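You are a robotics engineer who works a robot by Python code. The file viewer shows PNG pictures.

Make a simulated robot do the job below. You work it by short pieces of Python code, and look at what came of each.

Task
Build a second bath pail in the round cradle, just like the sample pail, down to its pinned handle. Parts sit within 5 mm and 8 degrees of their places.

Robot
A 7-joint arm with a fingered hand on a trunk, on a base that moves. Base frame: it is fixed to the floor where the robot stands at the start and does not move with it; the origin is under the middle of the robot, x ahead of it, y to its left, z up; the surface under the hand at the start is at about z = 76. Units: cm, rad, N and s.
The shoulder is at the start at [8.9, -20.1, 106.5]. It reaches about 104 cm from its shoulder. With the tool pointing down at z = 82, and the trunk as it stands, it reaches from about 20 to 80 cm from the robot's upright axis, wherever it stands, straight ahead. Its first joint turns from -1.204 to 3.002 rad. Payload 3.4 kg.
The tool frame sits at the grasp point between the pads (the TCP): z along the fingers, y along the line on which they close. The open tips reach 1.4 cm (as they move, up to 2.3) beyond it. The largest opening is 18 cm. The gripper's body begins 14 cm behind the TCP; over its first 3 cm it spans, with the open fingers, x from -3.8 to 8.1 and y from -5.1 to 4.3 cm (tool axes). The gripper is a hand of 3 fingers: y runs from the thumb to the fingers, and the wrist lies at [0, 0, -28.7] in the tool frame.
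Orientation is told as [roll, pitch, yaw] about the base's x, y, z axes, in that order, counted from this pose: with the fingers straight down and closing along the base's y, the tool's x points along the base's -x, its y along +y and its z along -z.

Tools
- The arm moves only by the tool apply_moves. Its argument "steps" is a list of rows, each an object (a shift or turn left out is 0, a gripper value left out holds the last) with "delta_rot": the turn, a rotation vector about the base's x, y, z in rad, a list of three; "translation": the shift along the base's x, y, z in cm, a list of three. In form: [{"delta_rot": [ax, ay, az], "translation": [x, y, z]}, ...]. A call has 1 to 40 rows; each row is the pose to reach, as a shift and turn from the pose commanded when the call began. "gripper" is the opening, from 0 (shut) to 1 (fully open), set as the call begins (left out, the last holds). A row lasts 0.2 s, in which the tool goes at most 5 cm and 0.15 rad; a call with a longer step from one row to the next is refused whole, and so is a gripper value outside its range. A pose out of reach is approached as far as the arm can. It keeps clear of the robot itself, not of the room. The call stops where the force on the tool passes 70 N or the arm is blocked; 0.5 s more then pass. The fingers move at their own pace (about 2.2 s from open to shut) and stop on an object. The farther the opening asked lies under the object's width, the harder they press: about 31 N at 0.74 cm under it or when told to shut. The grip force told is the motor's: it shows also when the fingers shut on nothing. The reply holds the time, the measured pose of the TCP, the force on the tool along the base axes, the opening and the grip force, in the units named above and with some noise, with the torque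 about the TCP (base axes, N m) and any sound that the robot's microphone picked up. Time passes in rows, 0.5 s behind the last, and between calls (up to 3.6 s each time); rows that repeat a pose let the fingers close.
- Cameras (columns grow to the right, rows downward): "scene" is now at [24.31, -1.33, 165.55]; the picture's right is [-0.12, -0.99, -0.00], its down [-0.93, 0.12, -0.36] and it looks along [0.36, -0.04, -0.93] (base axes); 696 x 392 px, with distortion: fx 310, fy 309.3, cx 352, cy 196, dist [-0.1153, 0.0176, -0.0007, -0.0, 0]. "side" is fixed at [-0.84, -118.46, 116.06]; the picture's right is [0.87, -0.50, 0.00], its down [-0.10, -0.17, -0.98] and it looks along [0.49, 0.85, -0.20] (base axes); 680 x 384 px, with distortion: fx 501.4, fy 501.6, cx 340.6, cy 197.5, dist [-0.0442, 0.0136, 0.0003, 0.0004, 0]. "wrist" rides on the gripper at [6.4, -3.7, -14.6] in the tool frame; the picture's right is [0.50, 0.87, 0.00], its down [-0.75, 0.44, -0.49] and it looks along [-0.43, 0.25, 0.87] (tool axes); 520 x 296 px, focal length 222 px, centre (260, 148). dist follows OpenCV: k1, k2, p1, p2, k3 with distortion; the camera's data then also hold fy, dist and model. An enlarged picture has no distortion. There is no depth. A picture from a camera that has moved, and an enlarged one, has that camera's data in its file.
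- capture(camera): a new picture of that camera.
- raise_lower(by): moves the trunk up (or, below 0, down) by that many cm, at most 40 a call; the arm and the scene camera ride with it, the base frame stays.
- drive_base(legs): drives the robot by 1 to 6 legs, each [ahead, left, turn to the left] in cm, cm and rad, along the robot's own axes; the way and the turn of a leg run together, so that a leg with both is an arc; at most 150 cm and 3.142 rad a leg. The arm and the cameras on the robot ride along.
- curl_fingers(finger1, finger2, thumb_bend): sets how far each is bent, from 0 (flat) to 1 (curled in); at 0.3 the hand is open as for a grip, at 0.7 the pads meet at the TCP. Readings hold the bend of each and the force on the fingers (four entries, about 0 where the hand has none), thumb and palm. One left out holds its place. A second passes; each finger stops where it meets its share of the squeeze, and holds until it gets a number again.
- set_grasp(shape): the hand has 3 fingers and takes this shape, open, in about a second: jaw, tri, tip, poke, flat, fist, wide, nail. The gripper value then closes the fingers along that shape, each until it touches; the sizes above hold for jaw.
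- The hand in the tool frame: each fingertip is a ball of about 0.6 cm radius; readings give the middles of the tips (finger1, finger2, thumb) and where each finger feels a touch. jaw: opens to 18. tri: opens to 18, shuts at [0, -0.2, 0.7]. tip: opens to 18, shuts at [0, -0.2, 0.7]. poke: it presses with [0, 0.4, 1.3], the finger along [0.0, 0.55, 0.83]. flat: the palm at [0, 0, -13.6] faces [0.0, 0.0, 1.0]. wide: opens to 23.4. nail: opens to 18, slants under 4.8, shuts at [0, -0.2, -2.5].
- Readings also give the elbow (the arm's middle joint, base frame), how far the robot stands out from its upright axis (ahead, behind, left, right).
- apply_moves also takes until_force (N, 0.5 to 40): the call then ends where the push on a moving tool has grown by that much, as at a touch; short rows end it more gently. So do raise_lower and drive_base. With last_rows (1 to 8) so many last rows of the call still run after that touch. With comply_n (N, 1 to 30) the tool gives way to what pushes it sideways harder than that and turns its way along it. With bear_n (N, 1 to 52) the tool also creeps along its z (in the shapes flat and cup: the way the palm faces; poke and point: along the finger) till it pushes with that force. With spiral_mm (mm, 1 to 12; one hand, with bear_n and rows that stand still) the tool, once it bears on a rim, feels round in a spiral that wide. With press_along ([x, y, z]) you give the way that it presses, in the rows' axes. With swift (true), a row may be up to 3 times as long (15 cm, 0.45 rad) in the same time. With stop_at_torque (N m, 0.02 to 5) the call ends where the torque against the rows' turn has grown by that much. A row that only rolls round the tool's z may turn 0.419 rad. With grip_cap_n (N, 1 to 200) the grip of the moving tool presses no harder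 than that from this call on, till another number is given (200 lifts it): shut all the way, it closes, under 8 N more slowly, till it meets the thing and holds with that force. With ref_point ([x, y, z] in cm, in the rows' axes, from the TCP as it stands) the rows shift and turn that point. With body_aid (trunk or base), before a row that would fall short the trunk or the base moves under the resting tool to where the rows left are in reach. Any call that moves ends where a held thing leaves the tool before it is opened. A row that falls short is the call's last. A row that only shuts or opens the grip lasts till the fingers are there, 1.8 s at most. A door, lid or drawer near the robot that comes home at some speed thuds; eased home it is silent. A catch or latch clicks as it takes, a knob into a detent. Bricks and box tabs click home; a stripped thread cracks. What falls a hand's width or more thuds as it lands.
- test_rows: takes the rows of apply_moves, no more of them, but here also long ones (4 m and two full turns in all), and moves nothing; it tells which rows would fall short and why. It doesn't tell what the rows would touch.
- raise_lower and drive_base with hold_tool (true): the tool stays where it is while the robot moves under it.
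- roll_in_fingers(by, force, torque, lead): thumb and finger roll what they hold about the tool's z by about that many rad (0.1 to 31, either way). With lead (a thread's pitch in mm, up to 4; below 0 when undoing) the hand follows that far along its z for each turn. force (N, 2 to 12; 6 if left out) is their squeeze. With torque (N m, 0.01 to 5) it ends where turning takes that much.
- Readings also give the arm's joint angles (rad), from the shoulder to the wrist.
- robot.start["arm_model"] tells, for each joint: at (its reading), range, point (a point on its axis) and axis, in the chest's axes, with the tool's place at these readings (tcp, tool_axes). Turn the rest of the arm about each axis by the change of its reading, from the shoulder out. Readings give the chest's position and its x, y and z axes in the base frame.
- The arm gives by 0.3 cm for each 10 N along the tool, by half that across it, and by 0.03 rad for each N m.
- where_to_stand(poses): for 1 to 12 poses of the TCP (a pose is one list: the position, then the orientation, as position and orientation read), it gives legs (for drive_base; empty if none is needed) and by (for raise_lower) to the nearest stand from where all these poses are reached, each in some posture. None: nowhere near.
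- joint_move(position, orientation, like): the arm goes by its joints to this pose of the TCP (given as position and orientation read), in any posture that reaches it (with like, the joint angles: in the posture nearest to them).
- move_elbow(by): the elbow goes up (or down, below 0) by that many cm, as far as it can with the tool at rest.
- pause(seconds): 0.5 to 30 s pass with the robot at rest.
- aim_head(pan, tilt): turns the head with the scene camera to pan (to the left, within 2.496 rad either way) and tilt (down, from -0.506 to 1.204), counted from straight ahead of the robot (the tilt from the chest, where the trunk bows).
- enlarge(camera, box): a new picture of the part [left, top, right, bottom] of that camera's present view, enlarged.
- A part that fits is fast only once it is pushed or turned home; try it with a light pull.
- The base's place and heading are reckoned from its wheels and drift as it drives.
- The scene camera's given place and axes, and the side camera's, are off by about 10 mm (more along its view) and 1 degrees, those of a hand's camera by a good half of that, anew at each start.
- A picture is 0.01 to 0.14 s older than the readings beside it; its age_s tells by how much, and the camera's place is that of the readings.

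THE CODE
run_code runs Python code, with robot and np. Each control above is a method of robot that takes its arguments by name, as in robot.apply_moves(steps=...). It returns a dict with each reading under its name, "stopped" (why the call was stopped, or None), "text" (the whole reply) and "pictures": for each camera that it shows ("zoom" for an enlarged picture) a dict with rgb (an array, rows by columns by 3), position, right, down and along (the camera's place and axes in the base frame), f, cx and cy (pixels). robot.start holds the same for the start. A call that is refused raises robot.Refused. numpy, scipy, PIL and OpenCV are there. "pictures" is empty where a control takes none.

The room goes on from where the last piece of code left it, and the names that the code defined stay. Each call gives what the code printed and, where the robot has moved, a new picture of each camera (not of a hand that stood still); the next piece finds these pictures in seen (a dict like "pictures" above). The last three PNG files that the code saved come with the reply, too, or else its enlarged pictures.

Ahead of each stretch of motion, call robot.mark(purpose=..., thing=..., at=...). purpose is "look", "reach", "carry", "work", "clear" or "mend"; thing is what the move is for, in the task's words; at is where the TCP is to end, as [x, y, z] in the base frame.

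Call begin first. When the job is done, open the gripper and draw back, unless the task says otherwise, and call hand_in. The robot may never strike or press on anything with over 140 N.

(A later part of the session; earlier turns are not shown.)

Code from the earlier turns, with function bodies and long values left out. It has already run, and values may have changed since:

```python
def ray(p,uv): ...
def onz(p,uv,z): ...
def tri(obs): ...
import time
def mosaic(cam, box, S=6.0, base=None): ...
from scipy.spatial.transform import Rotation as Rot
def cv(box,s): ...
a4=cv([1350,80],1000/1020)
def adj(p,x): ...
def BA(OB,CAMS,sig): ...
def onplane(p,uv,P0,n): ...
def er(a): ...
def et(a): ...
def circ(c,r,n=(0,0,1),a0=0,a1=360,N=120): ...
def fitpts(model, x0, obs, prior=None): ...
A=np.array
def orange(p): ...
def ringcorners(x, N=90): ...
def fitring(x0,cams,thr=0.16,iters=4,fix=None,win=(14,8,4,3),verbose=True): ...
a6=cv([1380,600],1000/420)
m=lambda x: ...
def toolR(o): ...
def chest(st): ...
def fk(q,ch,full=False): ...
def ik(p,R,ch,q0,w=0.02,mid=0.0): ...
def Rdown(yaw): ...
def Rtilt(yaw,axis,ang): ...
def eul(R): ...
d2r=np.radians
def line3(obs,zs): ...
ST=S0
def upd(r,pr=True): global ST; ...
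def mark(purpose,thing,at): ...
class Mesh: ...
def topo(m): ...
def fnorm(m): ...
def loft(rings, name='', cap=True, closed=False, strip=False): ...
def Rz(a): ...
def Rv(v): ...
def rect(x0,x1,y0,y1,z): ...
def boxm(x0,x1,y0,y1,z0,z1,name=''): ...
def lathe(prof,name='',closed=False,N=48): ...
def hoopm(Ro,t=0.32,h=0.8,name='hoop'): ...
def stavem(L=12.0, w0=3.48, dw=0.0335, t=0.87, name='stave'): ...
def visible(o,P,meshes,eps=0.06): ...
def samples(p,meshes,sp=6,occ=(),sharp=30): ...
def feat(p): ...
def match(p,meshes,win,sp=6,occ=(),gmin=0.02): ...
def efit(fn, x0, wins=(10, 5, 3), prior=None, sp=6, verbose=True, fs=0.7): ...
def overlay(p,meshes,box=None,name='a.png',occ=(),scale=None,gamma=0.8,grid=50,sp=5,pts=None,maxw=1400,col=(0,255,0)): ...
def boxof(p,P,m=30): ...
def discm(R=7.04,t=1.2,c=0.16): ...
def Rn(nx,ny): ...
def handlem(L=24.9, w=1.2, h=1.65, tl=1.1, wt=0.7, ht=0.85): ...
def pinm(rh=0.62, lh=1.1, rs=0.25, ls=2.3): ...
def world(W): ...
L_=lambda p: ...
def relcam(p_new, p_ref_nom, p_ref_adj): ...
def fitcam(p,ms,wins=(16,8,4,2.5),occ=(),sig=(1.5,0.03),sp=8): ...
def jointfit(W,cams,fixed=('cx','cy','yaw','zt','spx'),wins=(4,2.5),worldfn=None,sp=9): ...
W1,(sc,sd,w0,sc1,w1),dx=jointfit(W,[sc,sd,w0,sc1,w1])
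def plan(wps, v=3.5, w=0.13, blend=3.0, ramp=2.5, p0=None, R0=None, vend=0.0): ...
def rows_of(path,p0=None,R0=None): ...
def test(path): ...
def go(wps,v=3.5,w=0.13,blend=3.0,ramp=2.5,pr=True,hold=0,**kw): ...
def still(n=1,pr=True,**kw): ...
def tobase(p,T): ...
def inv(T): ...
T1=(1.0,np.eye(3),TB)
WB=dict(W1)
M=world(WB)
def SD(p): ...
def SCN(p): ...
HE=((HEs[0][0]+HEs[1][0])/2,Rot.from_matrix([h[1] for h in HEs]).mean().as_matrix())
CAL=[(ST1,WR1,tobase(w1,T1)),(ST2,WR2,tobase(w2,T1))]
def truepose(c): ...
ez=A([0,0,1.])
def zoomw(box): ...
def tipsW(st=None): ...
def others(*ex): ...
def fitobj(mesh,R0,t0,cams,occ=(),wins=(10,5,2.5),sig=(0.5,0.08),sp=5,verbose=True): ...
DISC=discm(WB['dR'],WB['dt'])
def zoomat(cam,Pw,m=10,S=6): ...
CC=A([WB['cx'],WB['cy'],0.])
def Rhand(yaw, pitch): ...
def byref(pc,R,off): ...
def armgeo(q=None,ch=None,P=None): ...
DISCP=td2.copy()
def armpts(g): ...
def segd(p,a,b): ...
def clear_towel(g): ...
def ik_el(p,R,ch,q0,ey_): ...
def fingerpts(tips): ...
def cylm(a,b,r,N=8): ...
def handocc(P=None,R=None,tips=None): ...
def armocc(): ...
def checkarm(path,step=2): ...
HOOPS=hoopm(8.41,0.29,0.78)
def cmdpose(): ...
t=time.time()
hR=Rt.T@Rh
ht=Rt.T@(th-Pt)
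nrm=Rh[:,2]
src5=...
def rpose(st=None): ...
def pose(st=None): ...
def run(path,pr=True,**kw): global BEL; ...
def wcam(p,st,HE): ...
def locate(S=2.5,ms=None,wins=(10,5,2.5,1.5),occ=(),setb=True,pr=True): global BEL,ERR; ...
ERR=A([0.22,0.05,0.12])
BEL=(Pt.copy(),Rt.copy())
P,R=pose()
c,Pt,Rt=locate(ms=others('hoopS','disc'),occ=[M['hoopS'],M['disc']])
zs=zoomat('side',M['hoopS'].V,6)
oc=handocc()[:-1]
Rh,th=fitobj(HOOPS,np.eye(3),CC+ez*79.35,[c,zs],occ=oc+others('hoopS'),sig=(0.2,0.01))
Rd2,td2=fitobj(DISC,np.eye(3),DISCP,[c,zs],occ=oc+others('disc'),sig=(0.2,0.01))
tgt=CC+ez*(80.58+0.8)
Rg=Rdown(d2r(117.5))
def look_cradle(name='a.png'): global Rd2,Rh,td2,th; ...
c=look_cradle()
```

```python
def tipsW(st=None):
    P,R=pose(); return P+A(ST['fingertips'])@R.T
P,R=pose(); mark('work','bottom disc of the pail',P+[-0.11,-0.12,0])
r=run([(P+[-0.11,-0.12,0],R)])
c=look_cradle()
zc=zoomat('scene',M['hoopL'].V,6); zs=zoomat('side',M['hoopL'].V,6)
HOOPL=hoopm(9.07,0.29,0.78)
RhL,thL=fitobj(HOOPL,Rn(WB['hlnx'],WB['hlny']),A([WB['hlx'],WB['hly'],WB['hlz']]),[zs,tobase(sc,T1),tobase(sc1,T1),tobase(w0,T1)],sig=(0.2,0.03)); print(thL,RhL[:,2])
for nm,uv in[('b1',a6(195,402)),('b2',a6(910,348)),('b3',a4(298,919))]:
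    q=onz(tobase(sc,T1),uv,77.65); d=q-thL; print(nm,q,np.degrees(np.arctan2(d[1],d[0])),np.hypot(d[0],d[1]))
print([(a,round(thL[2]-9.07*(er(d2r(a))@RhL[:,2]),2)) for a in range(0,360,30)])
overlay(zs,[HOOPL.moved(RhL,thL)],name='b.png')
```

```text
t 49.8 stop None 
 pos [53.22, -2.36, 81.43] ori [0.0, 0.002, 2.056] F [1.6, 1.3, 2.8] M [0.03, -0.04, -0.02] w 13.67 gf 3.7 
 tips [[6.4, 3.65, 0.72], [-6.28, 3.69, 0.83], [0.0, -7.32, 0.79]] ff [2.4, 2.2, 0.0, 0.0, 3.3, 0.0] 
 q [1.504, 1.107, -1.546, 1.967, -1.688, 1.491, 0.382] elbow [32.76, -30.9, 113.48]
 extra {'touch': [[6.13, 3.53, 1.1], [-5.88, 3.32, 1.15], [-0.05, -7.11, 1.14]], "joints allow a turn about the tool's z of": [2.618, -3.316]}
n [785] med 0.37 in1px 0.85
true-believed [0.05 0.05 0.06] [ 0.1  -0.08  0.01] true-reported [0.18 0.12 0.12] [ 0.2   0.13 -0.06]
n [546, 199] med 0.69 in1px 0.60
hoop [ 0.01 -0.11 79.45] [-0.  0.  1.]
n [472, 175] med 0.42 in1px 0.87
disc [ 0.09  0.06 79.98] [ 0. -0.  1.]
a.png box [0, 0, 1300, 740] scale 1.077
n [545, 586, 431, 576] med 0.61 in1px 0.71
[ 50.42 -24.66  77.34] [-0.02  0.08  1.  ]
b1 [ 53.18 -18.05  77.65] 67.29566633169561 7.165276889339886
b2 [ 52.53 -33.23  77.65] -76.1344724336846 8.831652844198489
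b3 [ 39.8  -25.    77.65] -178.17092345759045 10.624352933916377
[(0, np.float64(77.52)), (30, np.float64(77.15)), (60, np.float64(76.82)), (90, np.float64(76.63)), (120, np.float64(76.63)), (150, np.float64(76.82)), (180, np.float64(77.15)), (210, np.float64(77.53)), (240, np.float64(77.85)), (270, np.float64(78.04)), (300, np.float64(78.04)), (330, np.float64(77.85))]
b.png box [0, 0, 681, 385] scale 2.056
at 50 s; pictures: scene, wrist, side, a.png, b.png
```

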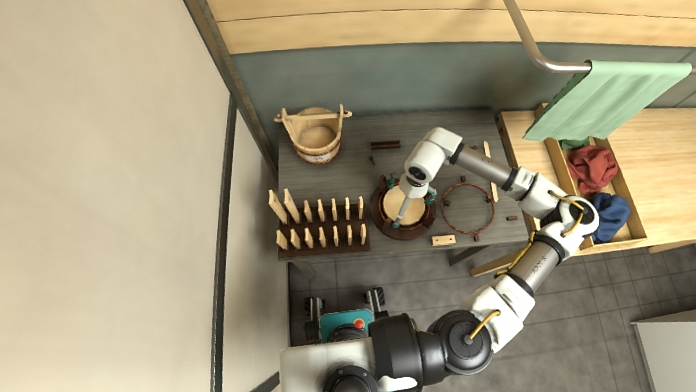

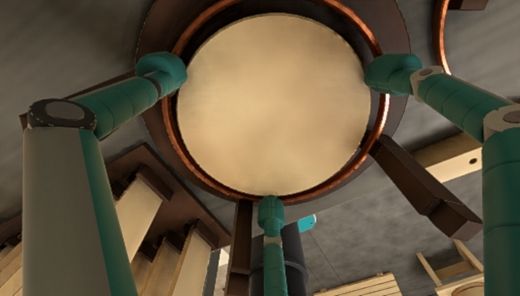

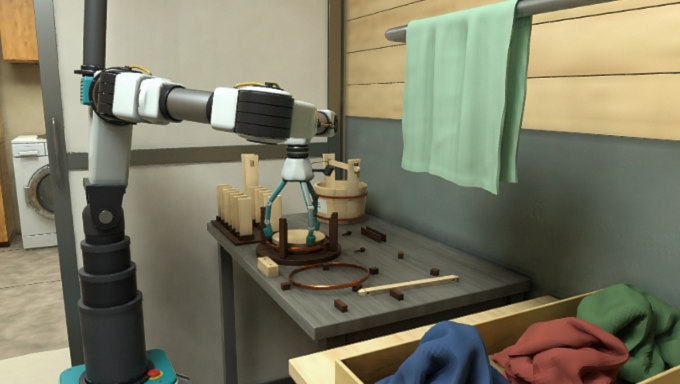

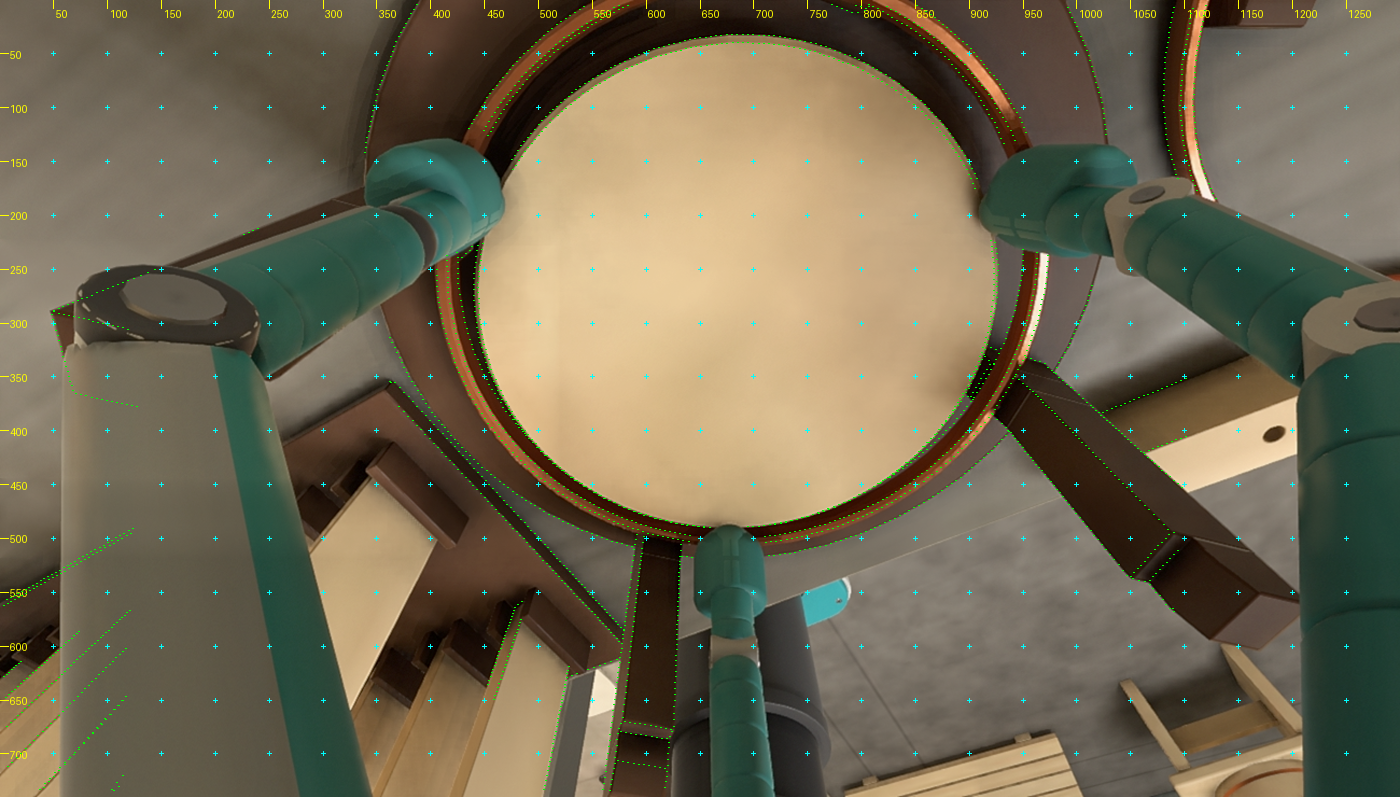

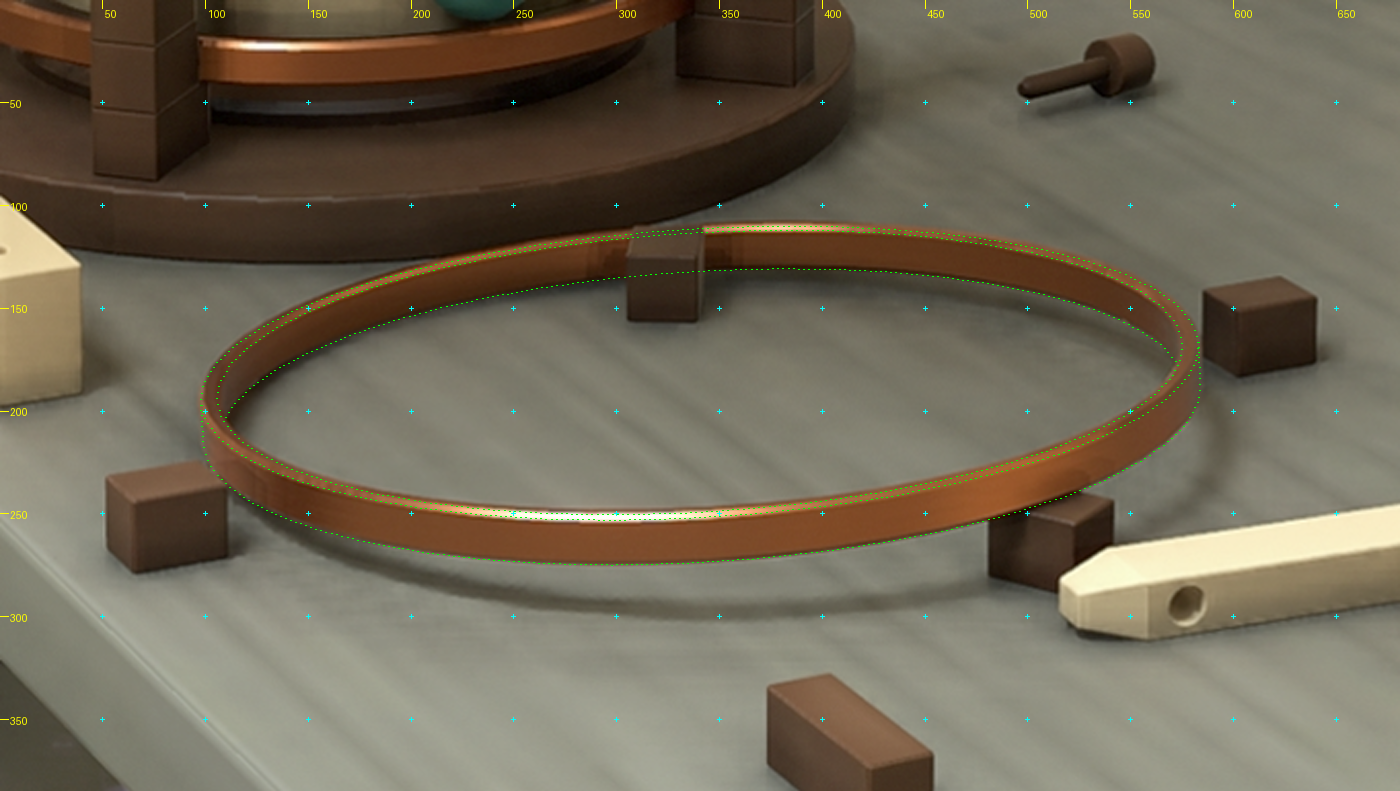

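```python
P,R=pose()
r=run([(P+[-0.12,-0.17,0.02],R)])
c=look_cradle()
```

```text
t 50.4 stop None 
 pos [53.0, -2.5, 81.41] ori [0.0, 0.002, 2.056] F [1.5, 1.1, 3.9] M [0.0, -0.04, 0.01] w 13.66 gf 4.4 
 tips [[6.27, 3.7, 0.81], [-6.28, 3.69, 0.83], [0.0, -7.32, 0.79]] ff [2.1, 2.1, 0.0, 0.0, 3.0, 0.0] 
 q [1.504, 1.114, -1.545, 1.972, -1.688, 1.491, 0.38] elbow [32.58, -31.03, 114.0]
 extra {'touch': [[5.94, 3.55, 1.12], [-5.88, 3.42, 1.15], [0.01, -7.08, 1.16]], "joints allow a turn about the tool's z of": [2.618, -3.316]}
n [799] med 0.41 in1px 0.87
true-believed [-0.03 -0.    0.01] [-0.03  0.02  0.07] true-reported [0.24 0.08 0.17] [0.17 0.15 0.01]
n [538, 193] med 0.71 in1px 0.61
hoop [ 0.   -0.11 79.46] [-0.  0.  1.]
n [467, 152] med 0.42 in1px 0.89
disc [-0.08 -0.08 79.98] [ 0. -0.  1.]
a.png box [0, 0, 1300, 740] scale 1.077
at 50 s; pictures: scene, wrist, side, a.png
```

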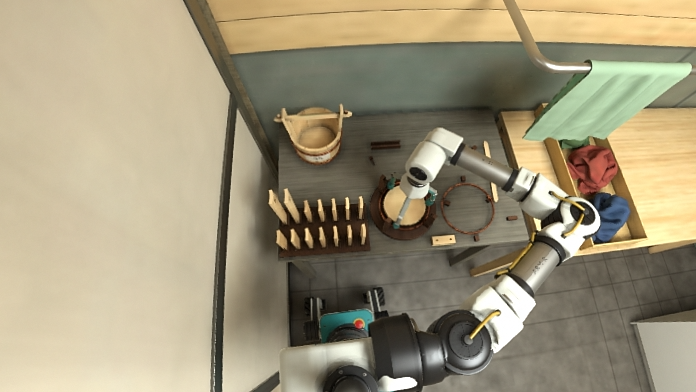

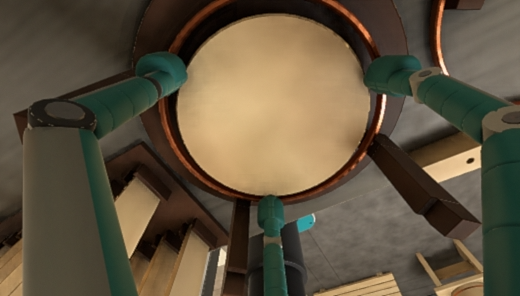

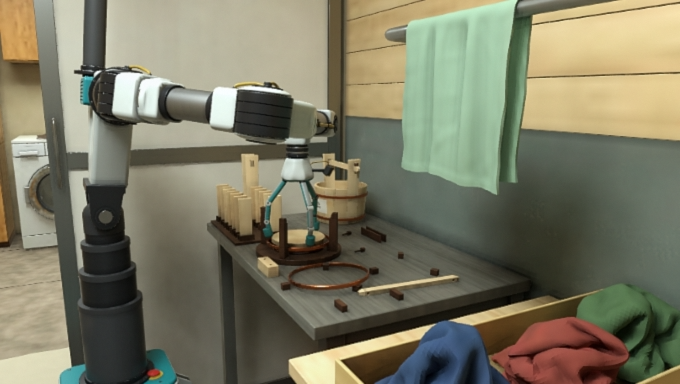

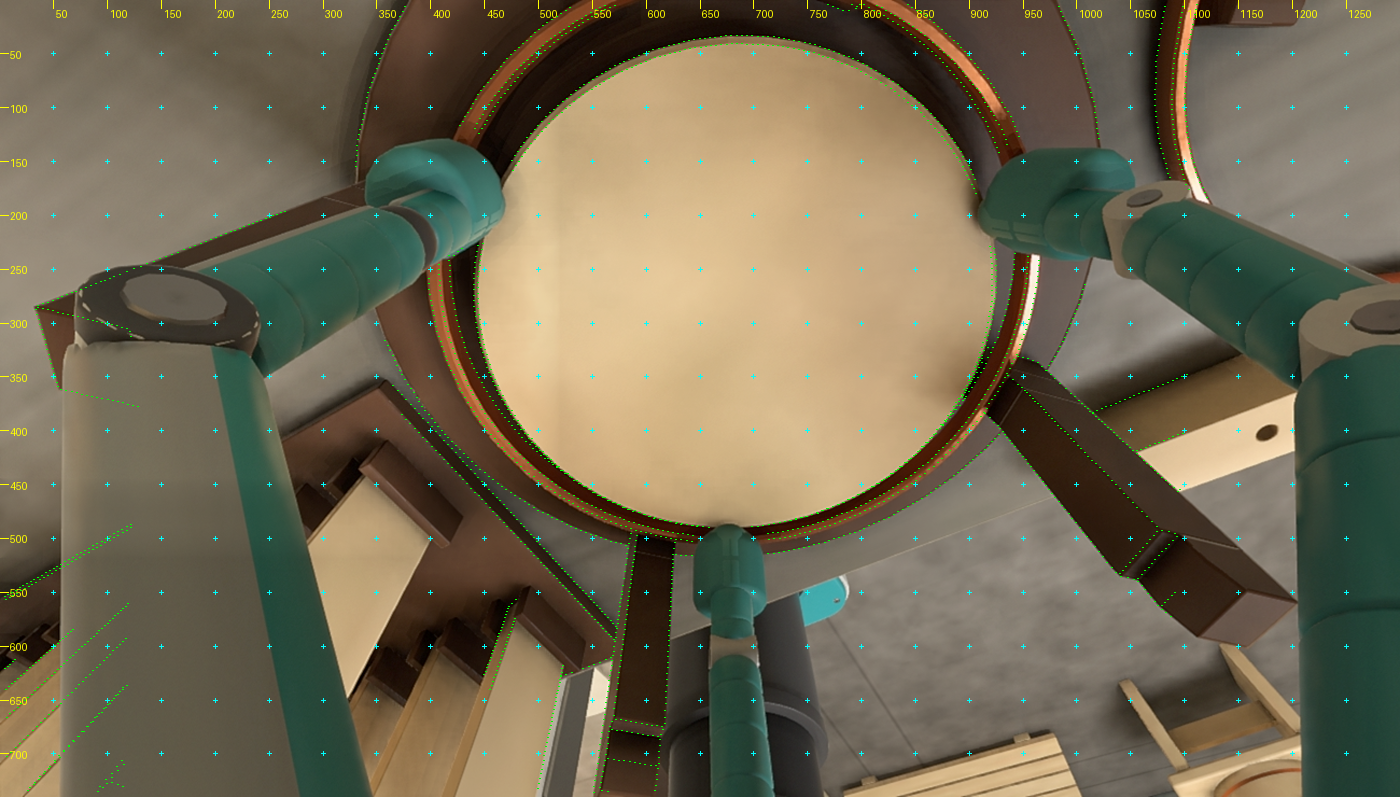

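```python
P,R=pose(); mark('clear','bottom disc of the pail',P)
r=upd(robot.set_grasp(shape='wide'))
RgL=Rv(np.cross(ez,RhL[:,2]))@Rdown(d2r(117.5))
tgt=thL+RhL[:,2]*3.5
path=plan([(P+[0,0,9],R),([52,-14,91],R),([50.5,-24.2,88],RgL),(tgt,RgL)],v=3.5,blend=3.5); checkarm(path); print(A([p for p,_ in path]))
```

```text
t 51.3 stop None 
 pos [53.11, -2.58, 81.34] ori [0.001, -0.002, 2.058] F [-1.3, 0.0, 0.0] M [0.01, 0.03, 0.02] w 23.32 gf 0.0 
 tips [[10.49, 6.18, -1.03], [-10.71, 6.25, -0.98], [-0.04, -12.52, -0.93]] ff [0.0, 0.0, 0.1, 0.0, 0.0, 0.0] 
 q [1.503, 1.114, -1.546, 1.97, -1.688, 1.491, 0.379] elbow [32.58, -31.03, 114.0]
towel/rail clearance [6.82 9.94] end q [ 1.5   1.52 -1.58  1.84 -1.71  1.42 -0.14] elbow [ 17.71 -36.49 115.86]
[[ 53.24  -2.42  82.39]
 [ 53.24  -2.42  84.6 ]
 [ 53.24  -2.42  87.96]
 [ 53.06  -4.07  90.58]
 [ 52.69  -7.53  90.77]
 [ 52.32 -11.    90.89]
 [ 51.92 -14.46  90.76]
 [ 51.44 -17.8   89.88]
 [ 50.95 -21.12  88.91]
 [ 50.52 -23.97  87.17]
 [ 50.41 -24.31  83.84]
 [ 50.36 -24.36  81.64]
 [ 50.35 -24.38  80.83]]
at 51 s; pictures: scene, wrist, side
```

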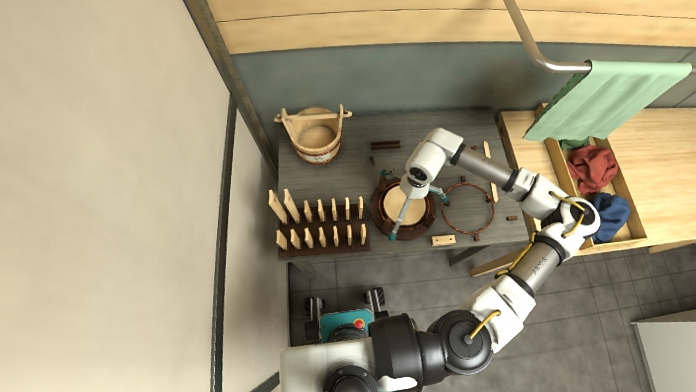

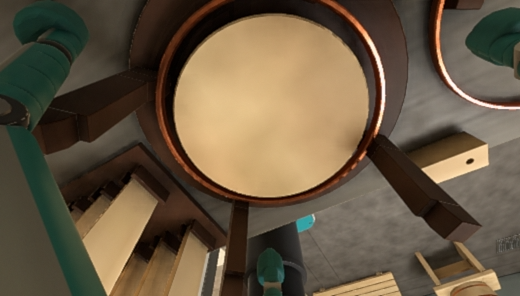

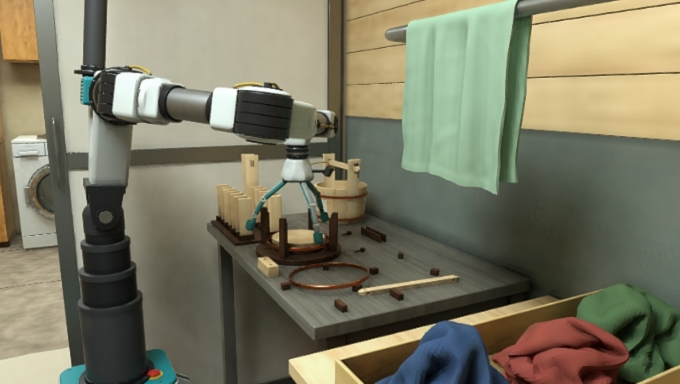

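```python
mark('reach','upper hoop',tgt)
r=run(path,gripper=0.84)
c,Pt,Rt=locate(ms=others('hoopL'),occ=[M['hoopL']])
zs=zoomat('side',M['hoopL'].V,6); oc=handocc()[:-1]
RhL,thL=fitobj(HOOPL,RhL,thL,[c,zs],occ=oc,sig=(0.2,0.02)); print(thL,RhL[:,2]); print(tipsW()-thL)
overlay(c,others('hoopL')+[HOOPL.moved(RhL,thL)],name='a.png',occ=oc)
```

```text
t 54.4 stop None 
 pos [50.06, -24.52, 80.43] ori [0.02, 0.079, 2.05] F [-0.9, 0.4, 0.0] M [0.0, 0.03, 0.03] w 19.6 gf 0.1 
 tips [[9.08, 5.32, 0.3], [-9.1, 5.26, 0.25], [-0.04, -10.49, 0.17]] ff [0.0, 0.1, 0.1, 0.0, 0.0, 0.0] 
 q [1.407, 1.536, -1.482, 1.866, -1.717, 1.421, -0.129] elbow [17.42, -36.39, 116.09]
 extra {"joints allow a turn about the tool's z of": [3.142, -2.793]}
n [296] med 0.28 in1px 0.94
true-believed [-0.09 -0.04 -0.16] [-0.19  0.07  0.07] true-reported [0.19 0.09 0.23] [-0.1  -0.03  0.17]
n [725, 499] med 0.59 in1px 0.66
[ 50.39 -24.6   77.33] [-0.02  0.08  1.  ]
[[ -0.66 -10.32   3.88]
 [ -9.01   5.76   2.46]
 [  9.14   5.05   2.95]]
a.png box [0, 0, 1300, 740] scale 1.077
at 54 s; pictures: scene, wrist, side, a.png
```

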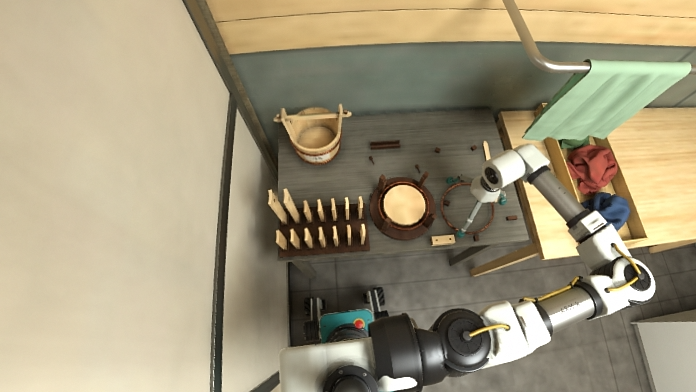

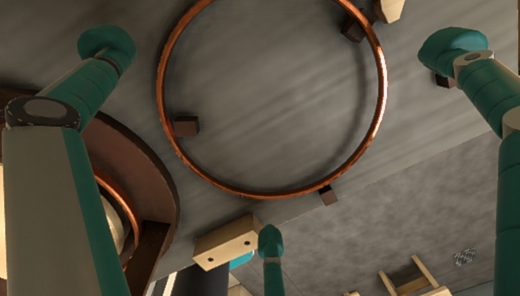

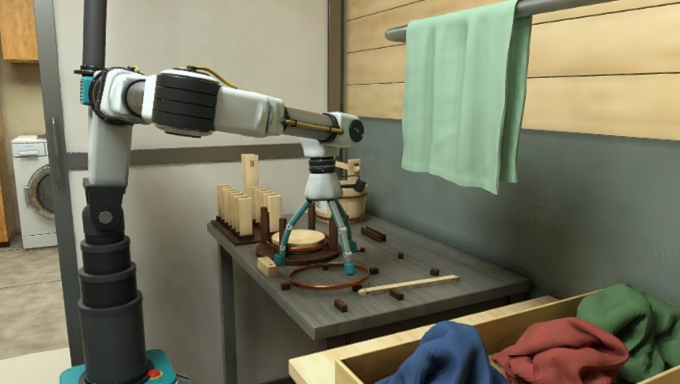

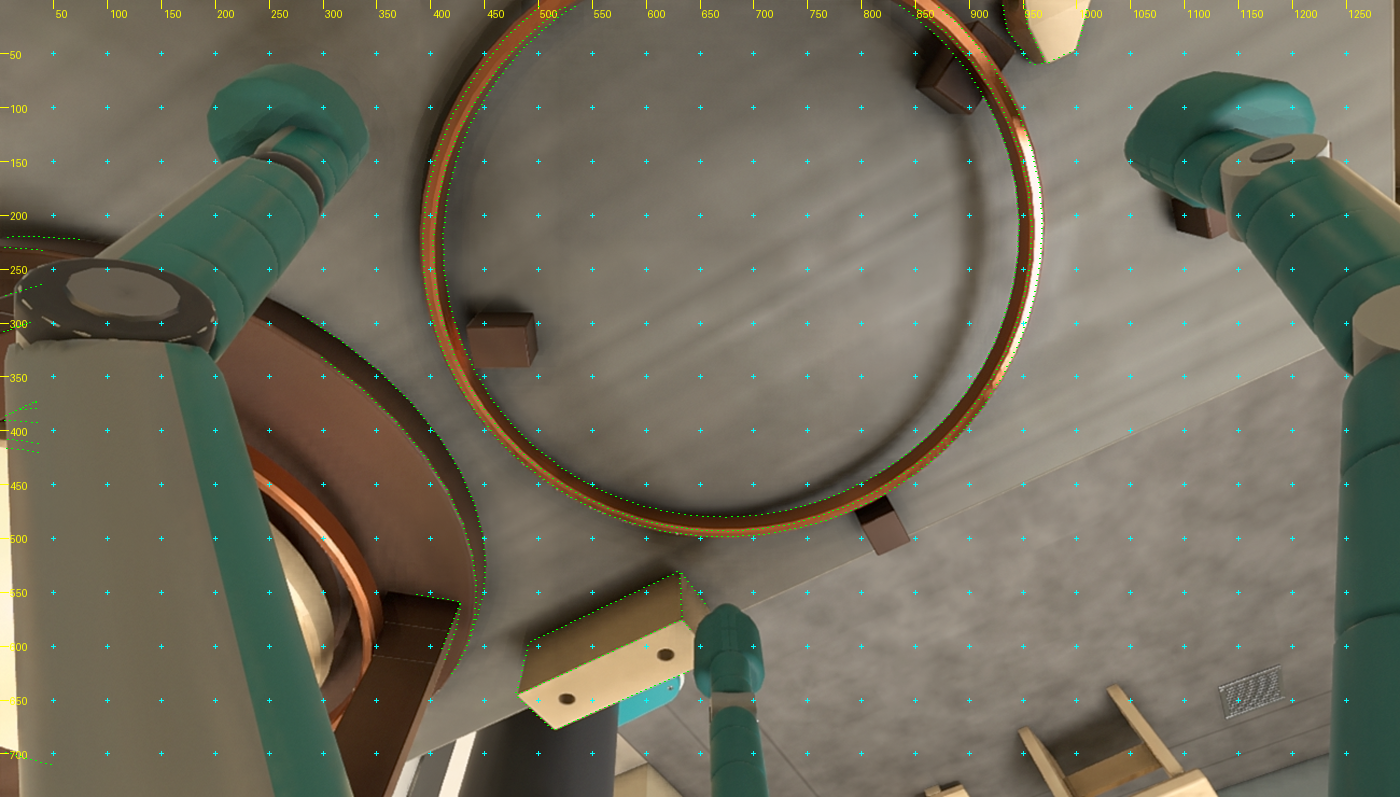

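```python
nL=RhL[:,2]; RgL=Rv(np.cross(ez,nL))@Rdown(d2r(117.5)); tgt=thL+nL*0.86
mark('reach','upper hoop',tgt)
r=go([(tgt,RgL)],v=1.2,ramp=1.5); print(tipsW())
if r['stopped'] is None and max(r['finger forces'])<1 and np.linalg.norm(r['wrist_force'])<3:
    r=still(1,gripper=0.0,grip_cap_n=8)
    c,Pt,Rt=locate(ms=others('hoopL'),occ=[M['hoopL']]); zs=zoomat('side',M['hoopL'].V,6); oc=handocc()[:-1]
    RhL,thL=fitobj(HOOPL,RhL,thL,[c,zs],occ=oc,sig=(0.2,0.02)); print(thL,RhL[:,2]); print((tipsW()-thL)@RhL)
    overlay(zs,[HOOPL.moved(RhL,thL)],name='a.png',occ=oc)
```

```text
t 55.7 stop None 
 pos [50.31, -24.55, 77.81] ori [0.02, 0.079, 2.05] F [-1.1, -0.3, -0.2] M [0.01, 0.0, 0.01] w 19.6 gf 0.1 
 tips [[9.08, 5.32, 0.3], [-9.1, 5.26, 0.25], [-0.04, -10.49, 0.17]] ff [0.0, 0.0, 0.0, 0.1, 0.0, 0.0] 
 q [1.367, 1.515, -1.504, 1.841, -1.738, 1.361, -0.124] elbow [18.21, -36.44, 115.42]
 extra {"joints allow a turn about the tool's z of": [3.142, -2.793]}
[[ 49.85 -35.04  78.69]
 [ 41.52 -18.94  77.31]
 [ 59.67 -19.68  77.82]]
t 57.3 stop None 
 pos [50.32, -24.37, 78.04] ori [0.02, 0.081, 2.05] F [-1.3, 0.2, 1.7] M [-0.01, 0.0, -0.02] w 17.79 gf 7.6 
 tips [[8.4, 4.74, 0.67], [-8.42, 4.8, 0.66], [-0.02, -9.39, 0.82]] ff [8.0, 8.3, 0.0, 0.0, 6.3, 0.0] 
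 q [1.368, 1.513, -1.503, 1.841, -1.74, 1.363, -0.122] elbow [18.21, -36.44, 115.42]
 extra {'mean force': [-0.16, -0.25, 0.8], 'touch': [[7.95, 4.74, 0.39], [-8.0, 4.65, 0.4], [0.01, -8.92, 0.24]], "joints allow a turn about the tool's z of": [3.142, -2.793]}
n [313] med 0.37 in1px 0.90
true-believed [ 0.18  0.14 -0.07] [-0.21  0.11  0.01] true-reported [ 0.24 -0.03  0.07] [-0.04  0.05  0.1 ]
n [796, 462] med 0.60 in1px 0.69
[ 50.3  -24.51  77.33] [-0.02  0.08  1.  ]
[[-0.02 -9.59  0.16]
 [-7.88  5.28  0.13]
 [ 8.58  4.42 -0.09]]
a.png box [0, 0, 681, 385] scale 2.056
at 57 s; pictures: scene, wrist, side, a.png
```

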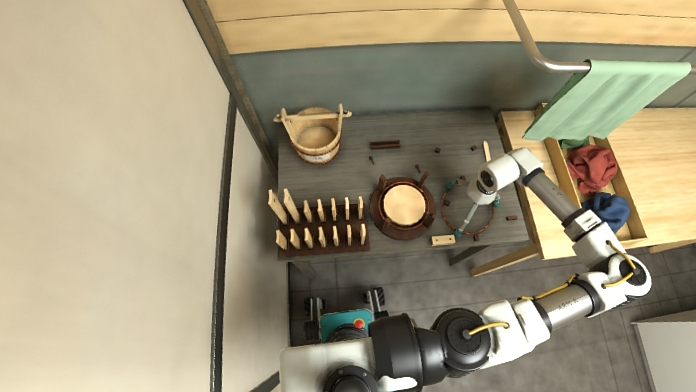

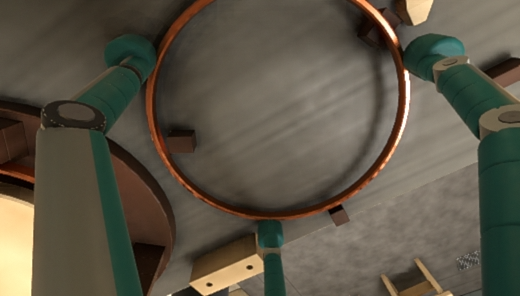

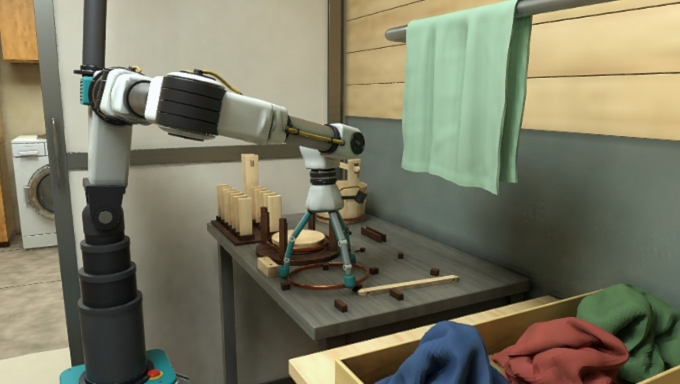

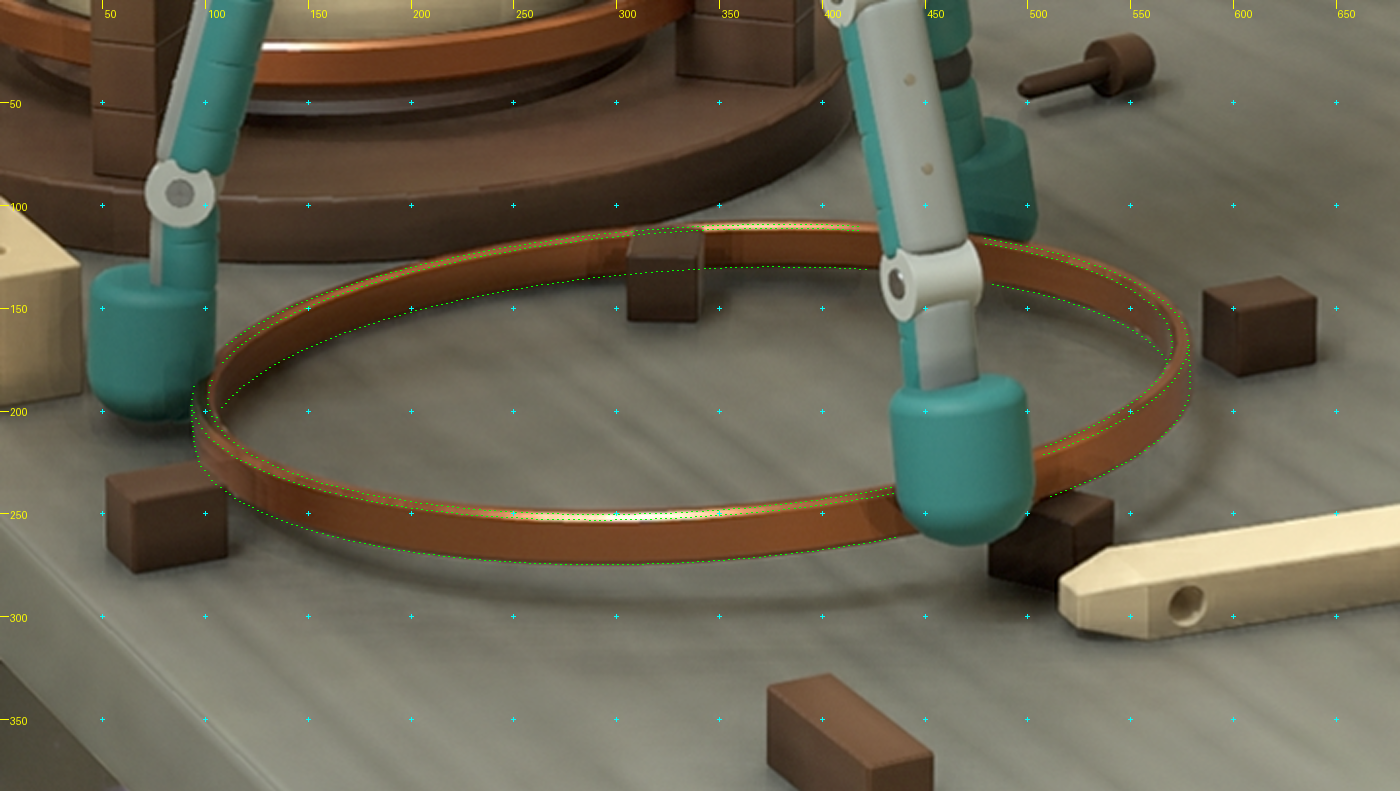

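```python
P,R=pose(); hR=Rt.T@RhL; ht=Rt.T@(thL-Pt); print(ht)
del M['hoopL']
Rg=Rv(np.cross(RhL[:,2],ez))@R
tgt=CC+ez*89.1-Rg@ht
path=plan([(P+[0,0,3],R,2.0),([50.8,-23,88],Rg),([51.6,-16,91.5],Rg),(tgt+[0,0,1.3],Rg),(tgt,Rg)],v=3.2,blend=3); checkarm(path)
mark('carry','upper hoop',tgt)
r=run(path+[path[-1]])
P,R=pose(); H0=HOOPL.moved(R@hR,P+R@ht)
c,Pt,Rt=locate(occ=[H0]); zs=zoomat('side',H0.V,6); oc=handocc()[:-1]
RhL,thL=fitobj(HOOPL,Rt@hR,Pt+Rt@ht,[c,zs],occ=oc,sig=(0.2,0.02)); print(thL-CC,RhL[:,2],Rt.T@(thL-Pt))
overlay(c,others()+[HOOPL.moved(RhL,thL)],name='a.png',occ=oc); overlay(zs,others()+[HOOPL.moved(RhL,thL)],name='b.png',occ=oc)
```

```text
[-0.09  0.27  0.78]
towel/rail clearance [6.04 9.44] end q [ 1.55  1.09 -1.38  1.94 -1.59  1.68  0.37] elbow [ 33.18 -30.91 115.  ]
t 60.7 stop None 
 pos [53.29, -2.19, 89.75] ori [0.002, -0.001, 2.051] F [0.5, -0.2, -1.0] M [-0.02, 0.01, 0.0] w 17.89 gf 8.1 
 tips [[8.3, 4.91, 0.75], [-8.44, 4.88, 0.75], [-0.05, -9.34, 0.75]] ff [8.3, 8.3, 0.0, 0.0, 5.5, 0.0] 
 q [1.555, 1.107, -1.375, 1.981, -1.583, 1.681, 0.394] elbow [33.0, -31.03, 115.19]
 extra {'touch': [[7.97, 4.8, 0.43], [-7.99, 4.63, 0.41], [0.02, -8.88, 0.38]], "joints allow a turn about the tool's z of": [2.618, -3.316]}
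n [1582] med 0.53 in1px 0.82
true-believed [-0.24 -0.1  -0.12] [ 0.37 -0.04 -0.17] true-reported [ 0.19 -0.11  0.01] [ 0.07  0.06 -0.16]
n [804, 362] med 0.62 in1px 0.64
[-0.3  -0.09 88.94] [-0.   -0.01  1.  ] [-0.12  0.31  0.82]
a.png box [0, 0, 1300, 740] scale 1.077
b.png box [0, 0, 681, 385] scale 2.056
at 61 s; pictures: scene, wrist, side, a.png, b.png
```

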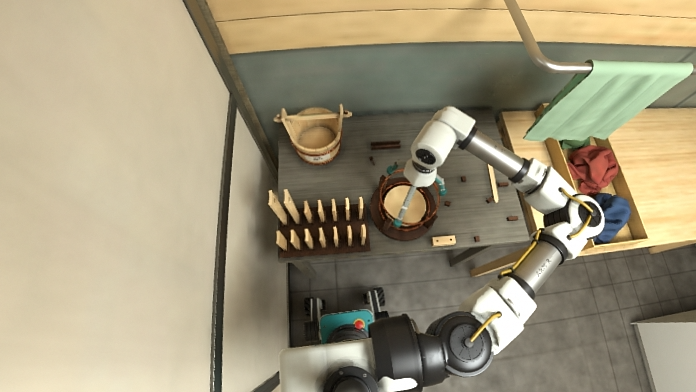

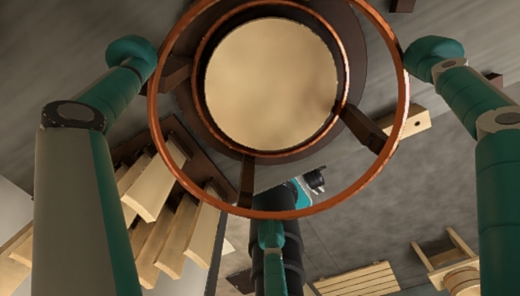

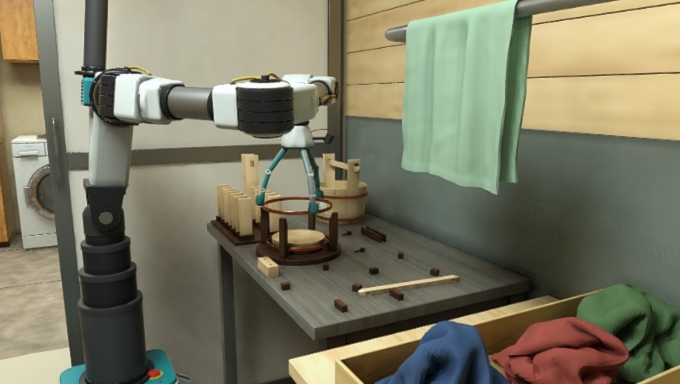

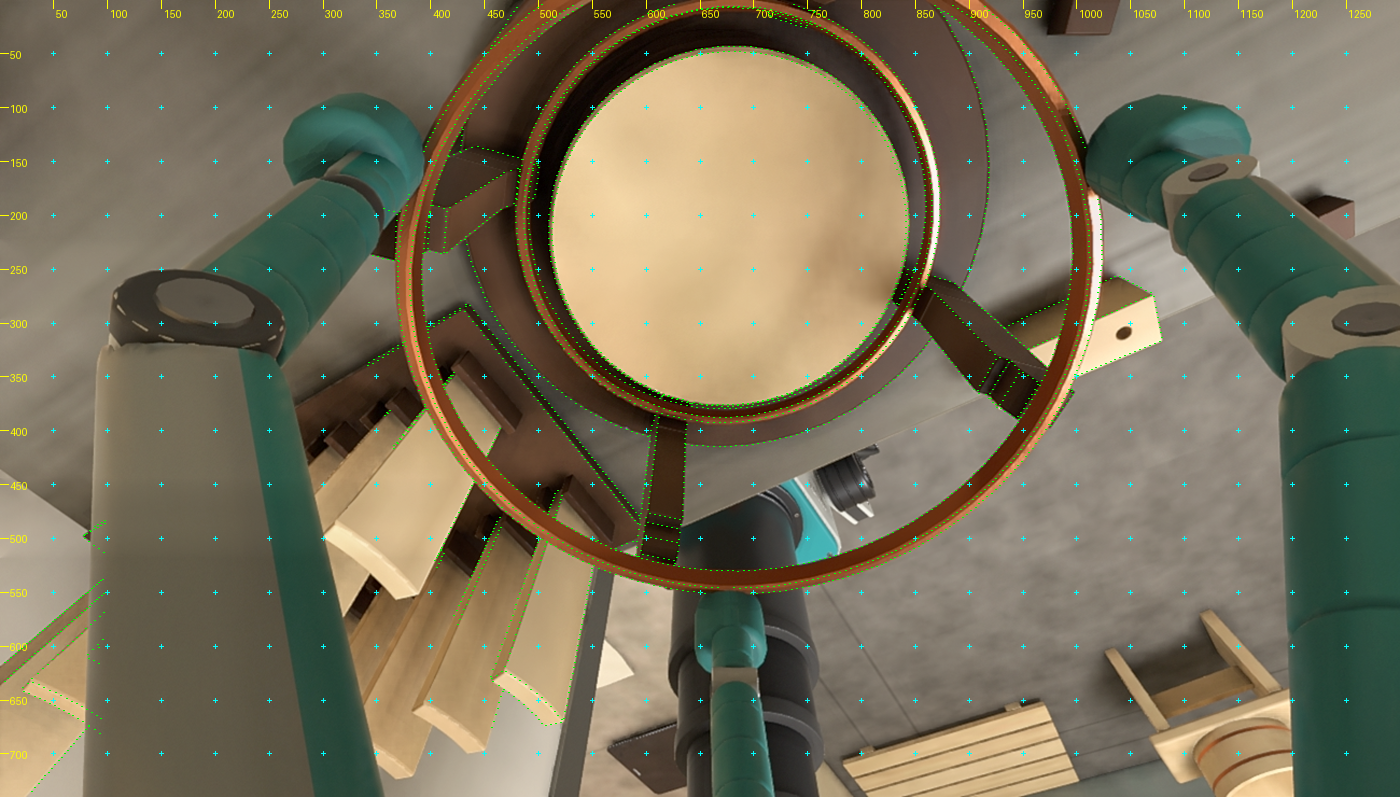

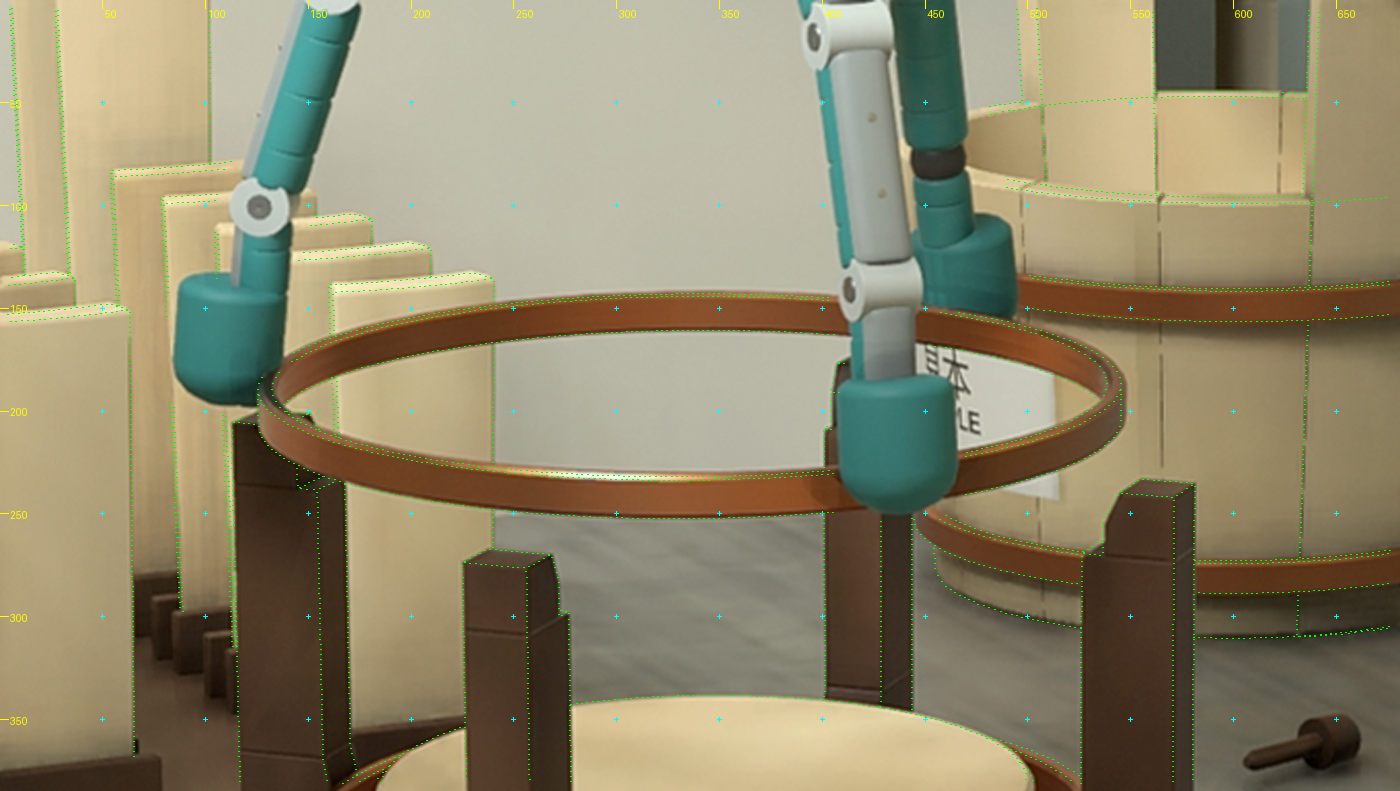

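```python
P,R=pose(); hR=Rt.T@RhL; ht=Rt.T@(thL-Pt)
Rg=Rv(np.cross(RhL[:,2],ez))@R
tgt=CC+[0,-0.03,86.80]-Rg@ht
mark('carry','upper hoop',tgt)
r=go([(tgt+[0,0,1.6],Rg),(tgt,Rg)],v=0.6,blend=0.4,ramp=1,hold=2)
P,R=pose(); H0=HOOPL.moved(R@hR,P+R@ht)
c,Pt,Rt=locate(occ=[H0],setb=False); zs=zoomat('side',H0.V,6); oc=handocc(Pt,Rt)[:-1]
RhL,thL=fitobj(HOOPL,Rt@hR,Pt+Rt@ht,[c,zs],occ=oc+others(),sig=(0.2,0.02)); print(thL-CC,RhL[:,2],Rt.T@(thL-Pt))
overlay(zs,others()+[HOOPL.moved(RhL,thL)],name='b.png',occ=oc)
```

```text
t 62.8 stop None 
 pos [53.71, -2.14, 87.6] ori [0.007, 0.004, 2.048] F [-0.7, 0.3, -0.5] M [0.0, 0.0, 0.0] w 17.88 gf 8.4 
 tips [[8.3, 4.91, 0.75], [-8.36, 4.98, 0.64], [-0.06, -9.36, 0.78]] ff [8.6, 8.6, 0.0, 0.0, 4.9, 0.1] 
 q [1.522, 1.094, -1.391, 1.969, -1.62, 1.653, 0.391] elbow [33.16, -30.53, 114.13]
 extra {'mean force': [-0.43, 0.03, -0.72], 'touch': [[8.06, 4.78, 0.49], [-8.01, 4.67, 0.35], [0.02, -8.97, 0.38]], "joints allow a turn about the tool's z of": [2.618, -3.316]}
n [1702] med 0.52 in1px 0.82
true-believed [0.11 0.01 0.04] [ 0.12  0.08 -0.02] true-reported [ 0.18 -0.08  0.06] [ 0.05  0.06 -0.  ]
n [795, 334] med 0.70 in1px 0.64
[ 0.11 -0.02 86.81] [ 0. -0.  1.] [-0.11  0.31  0.85]
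b.png box [0, 0, 681, 385] scale 2.056
at 63 s; pictures: scene, wrist, side, b.png
```

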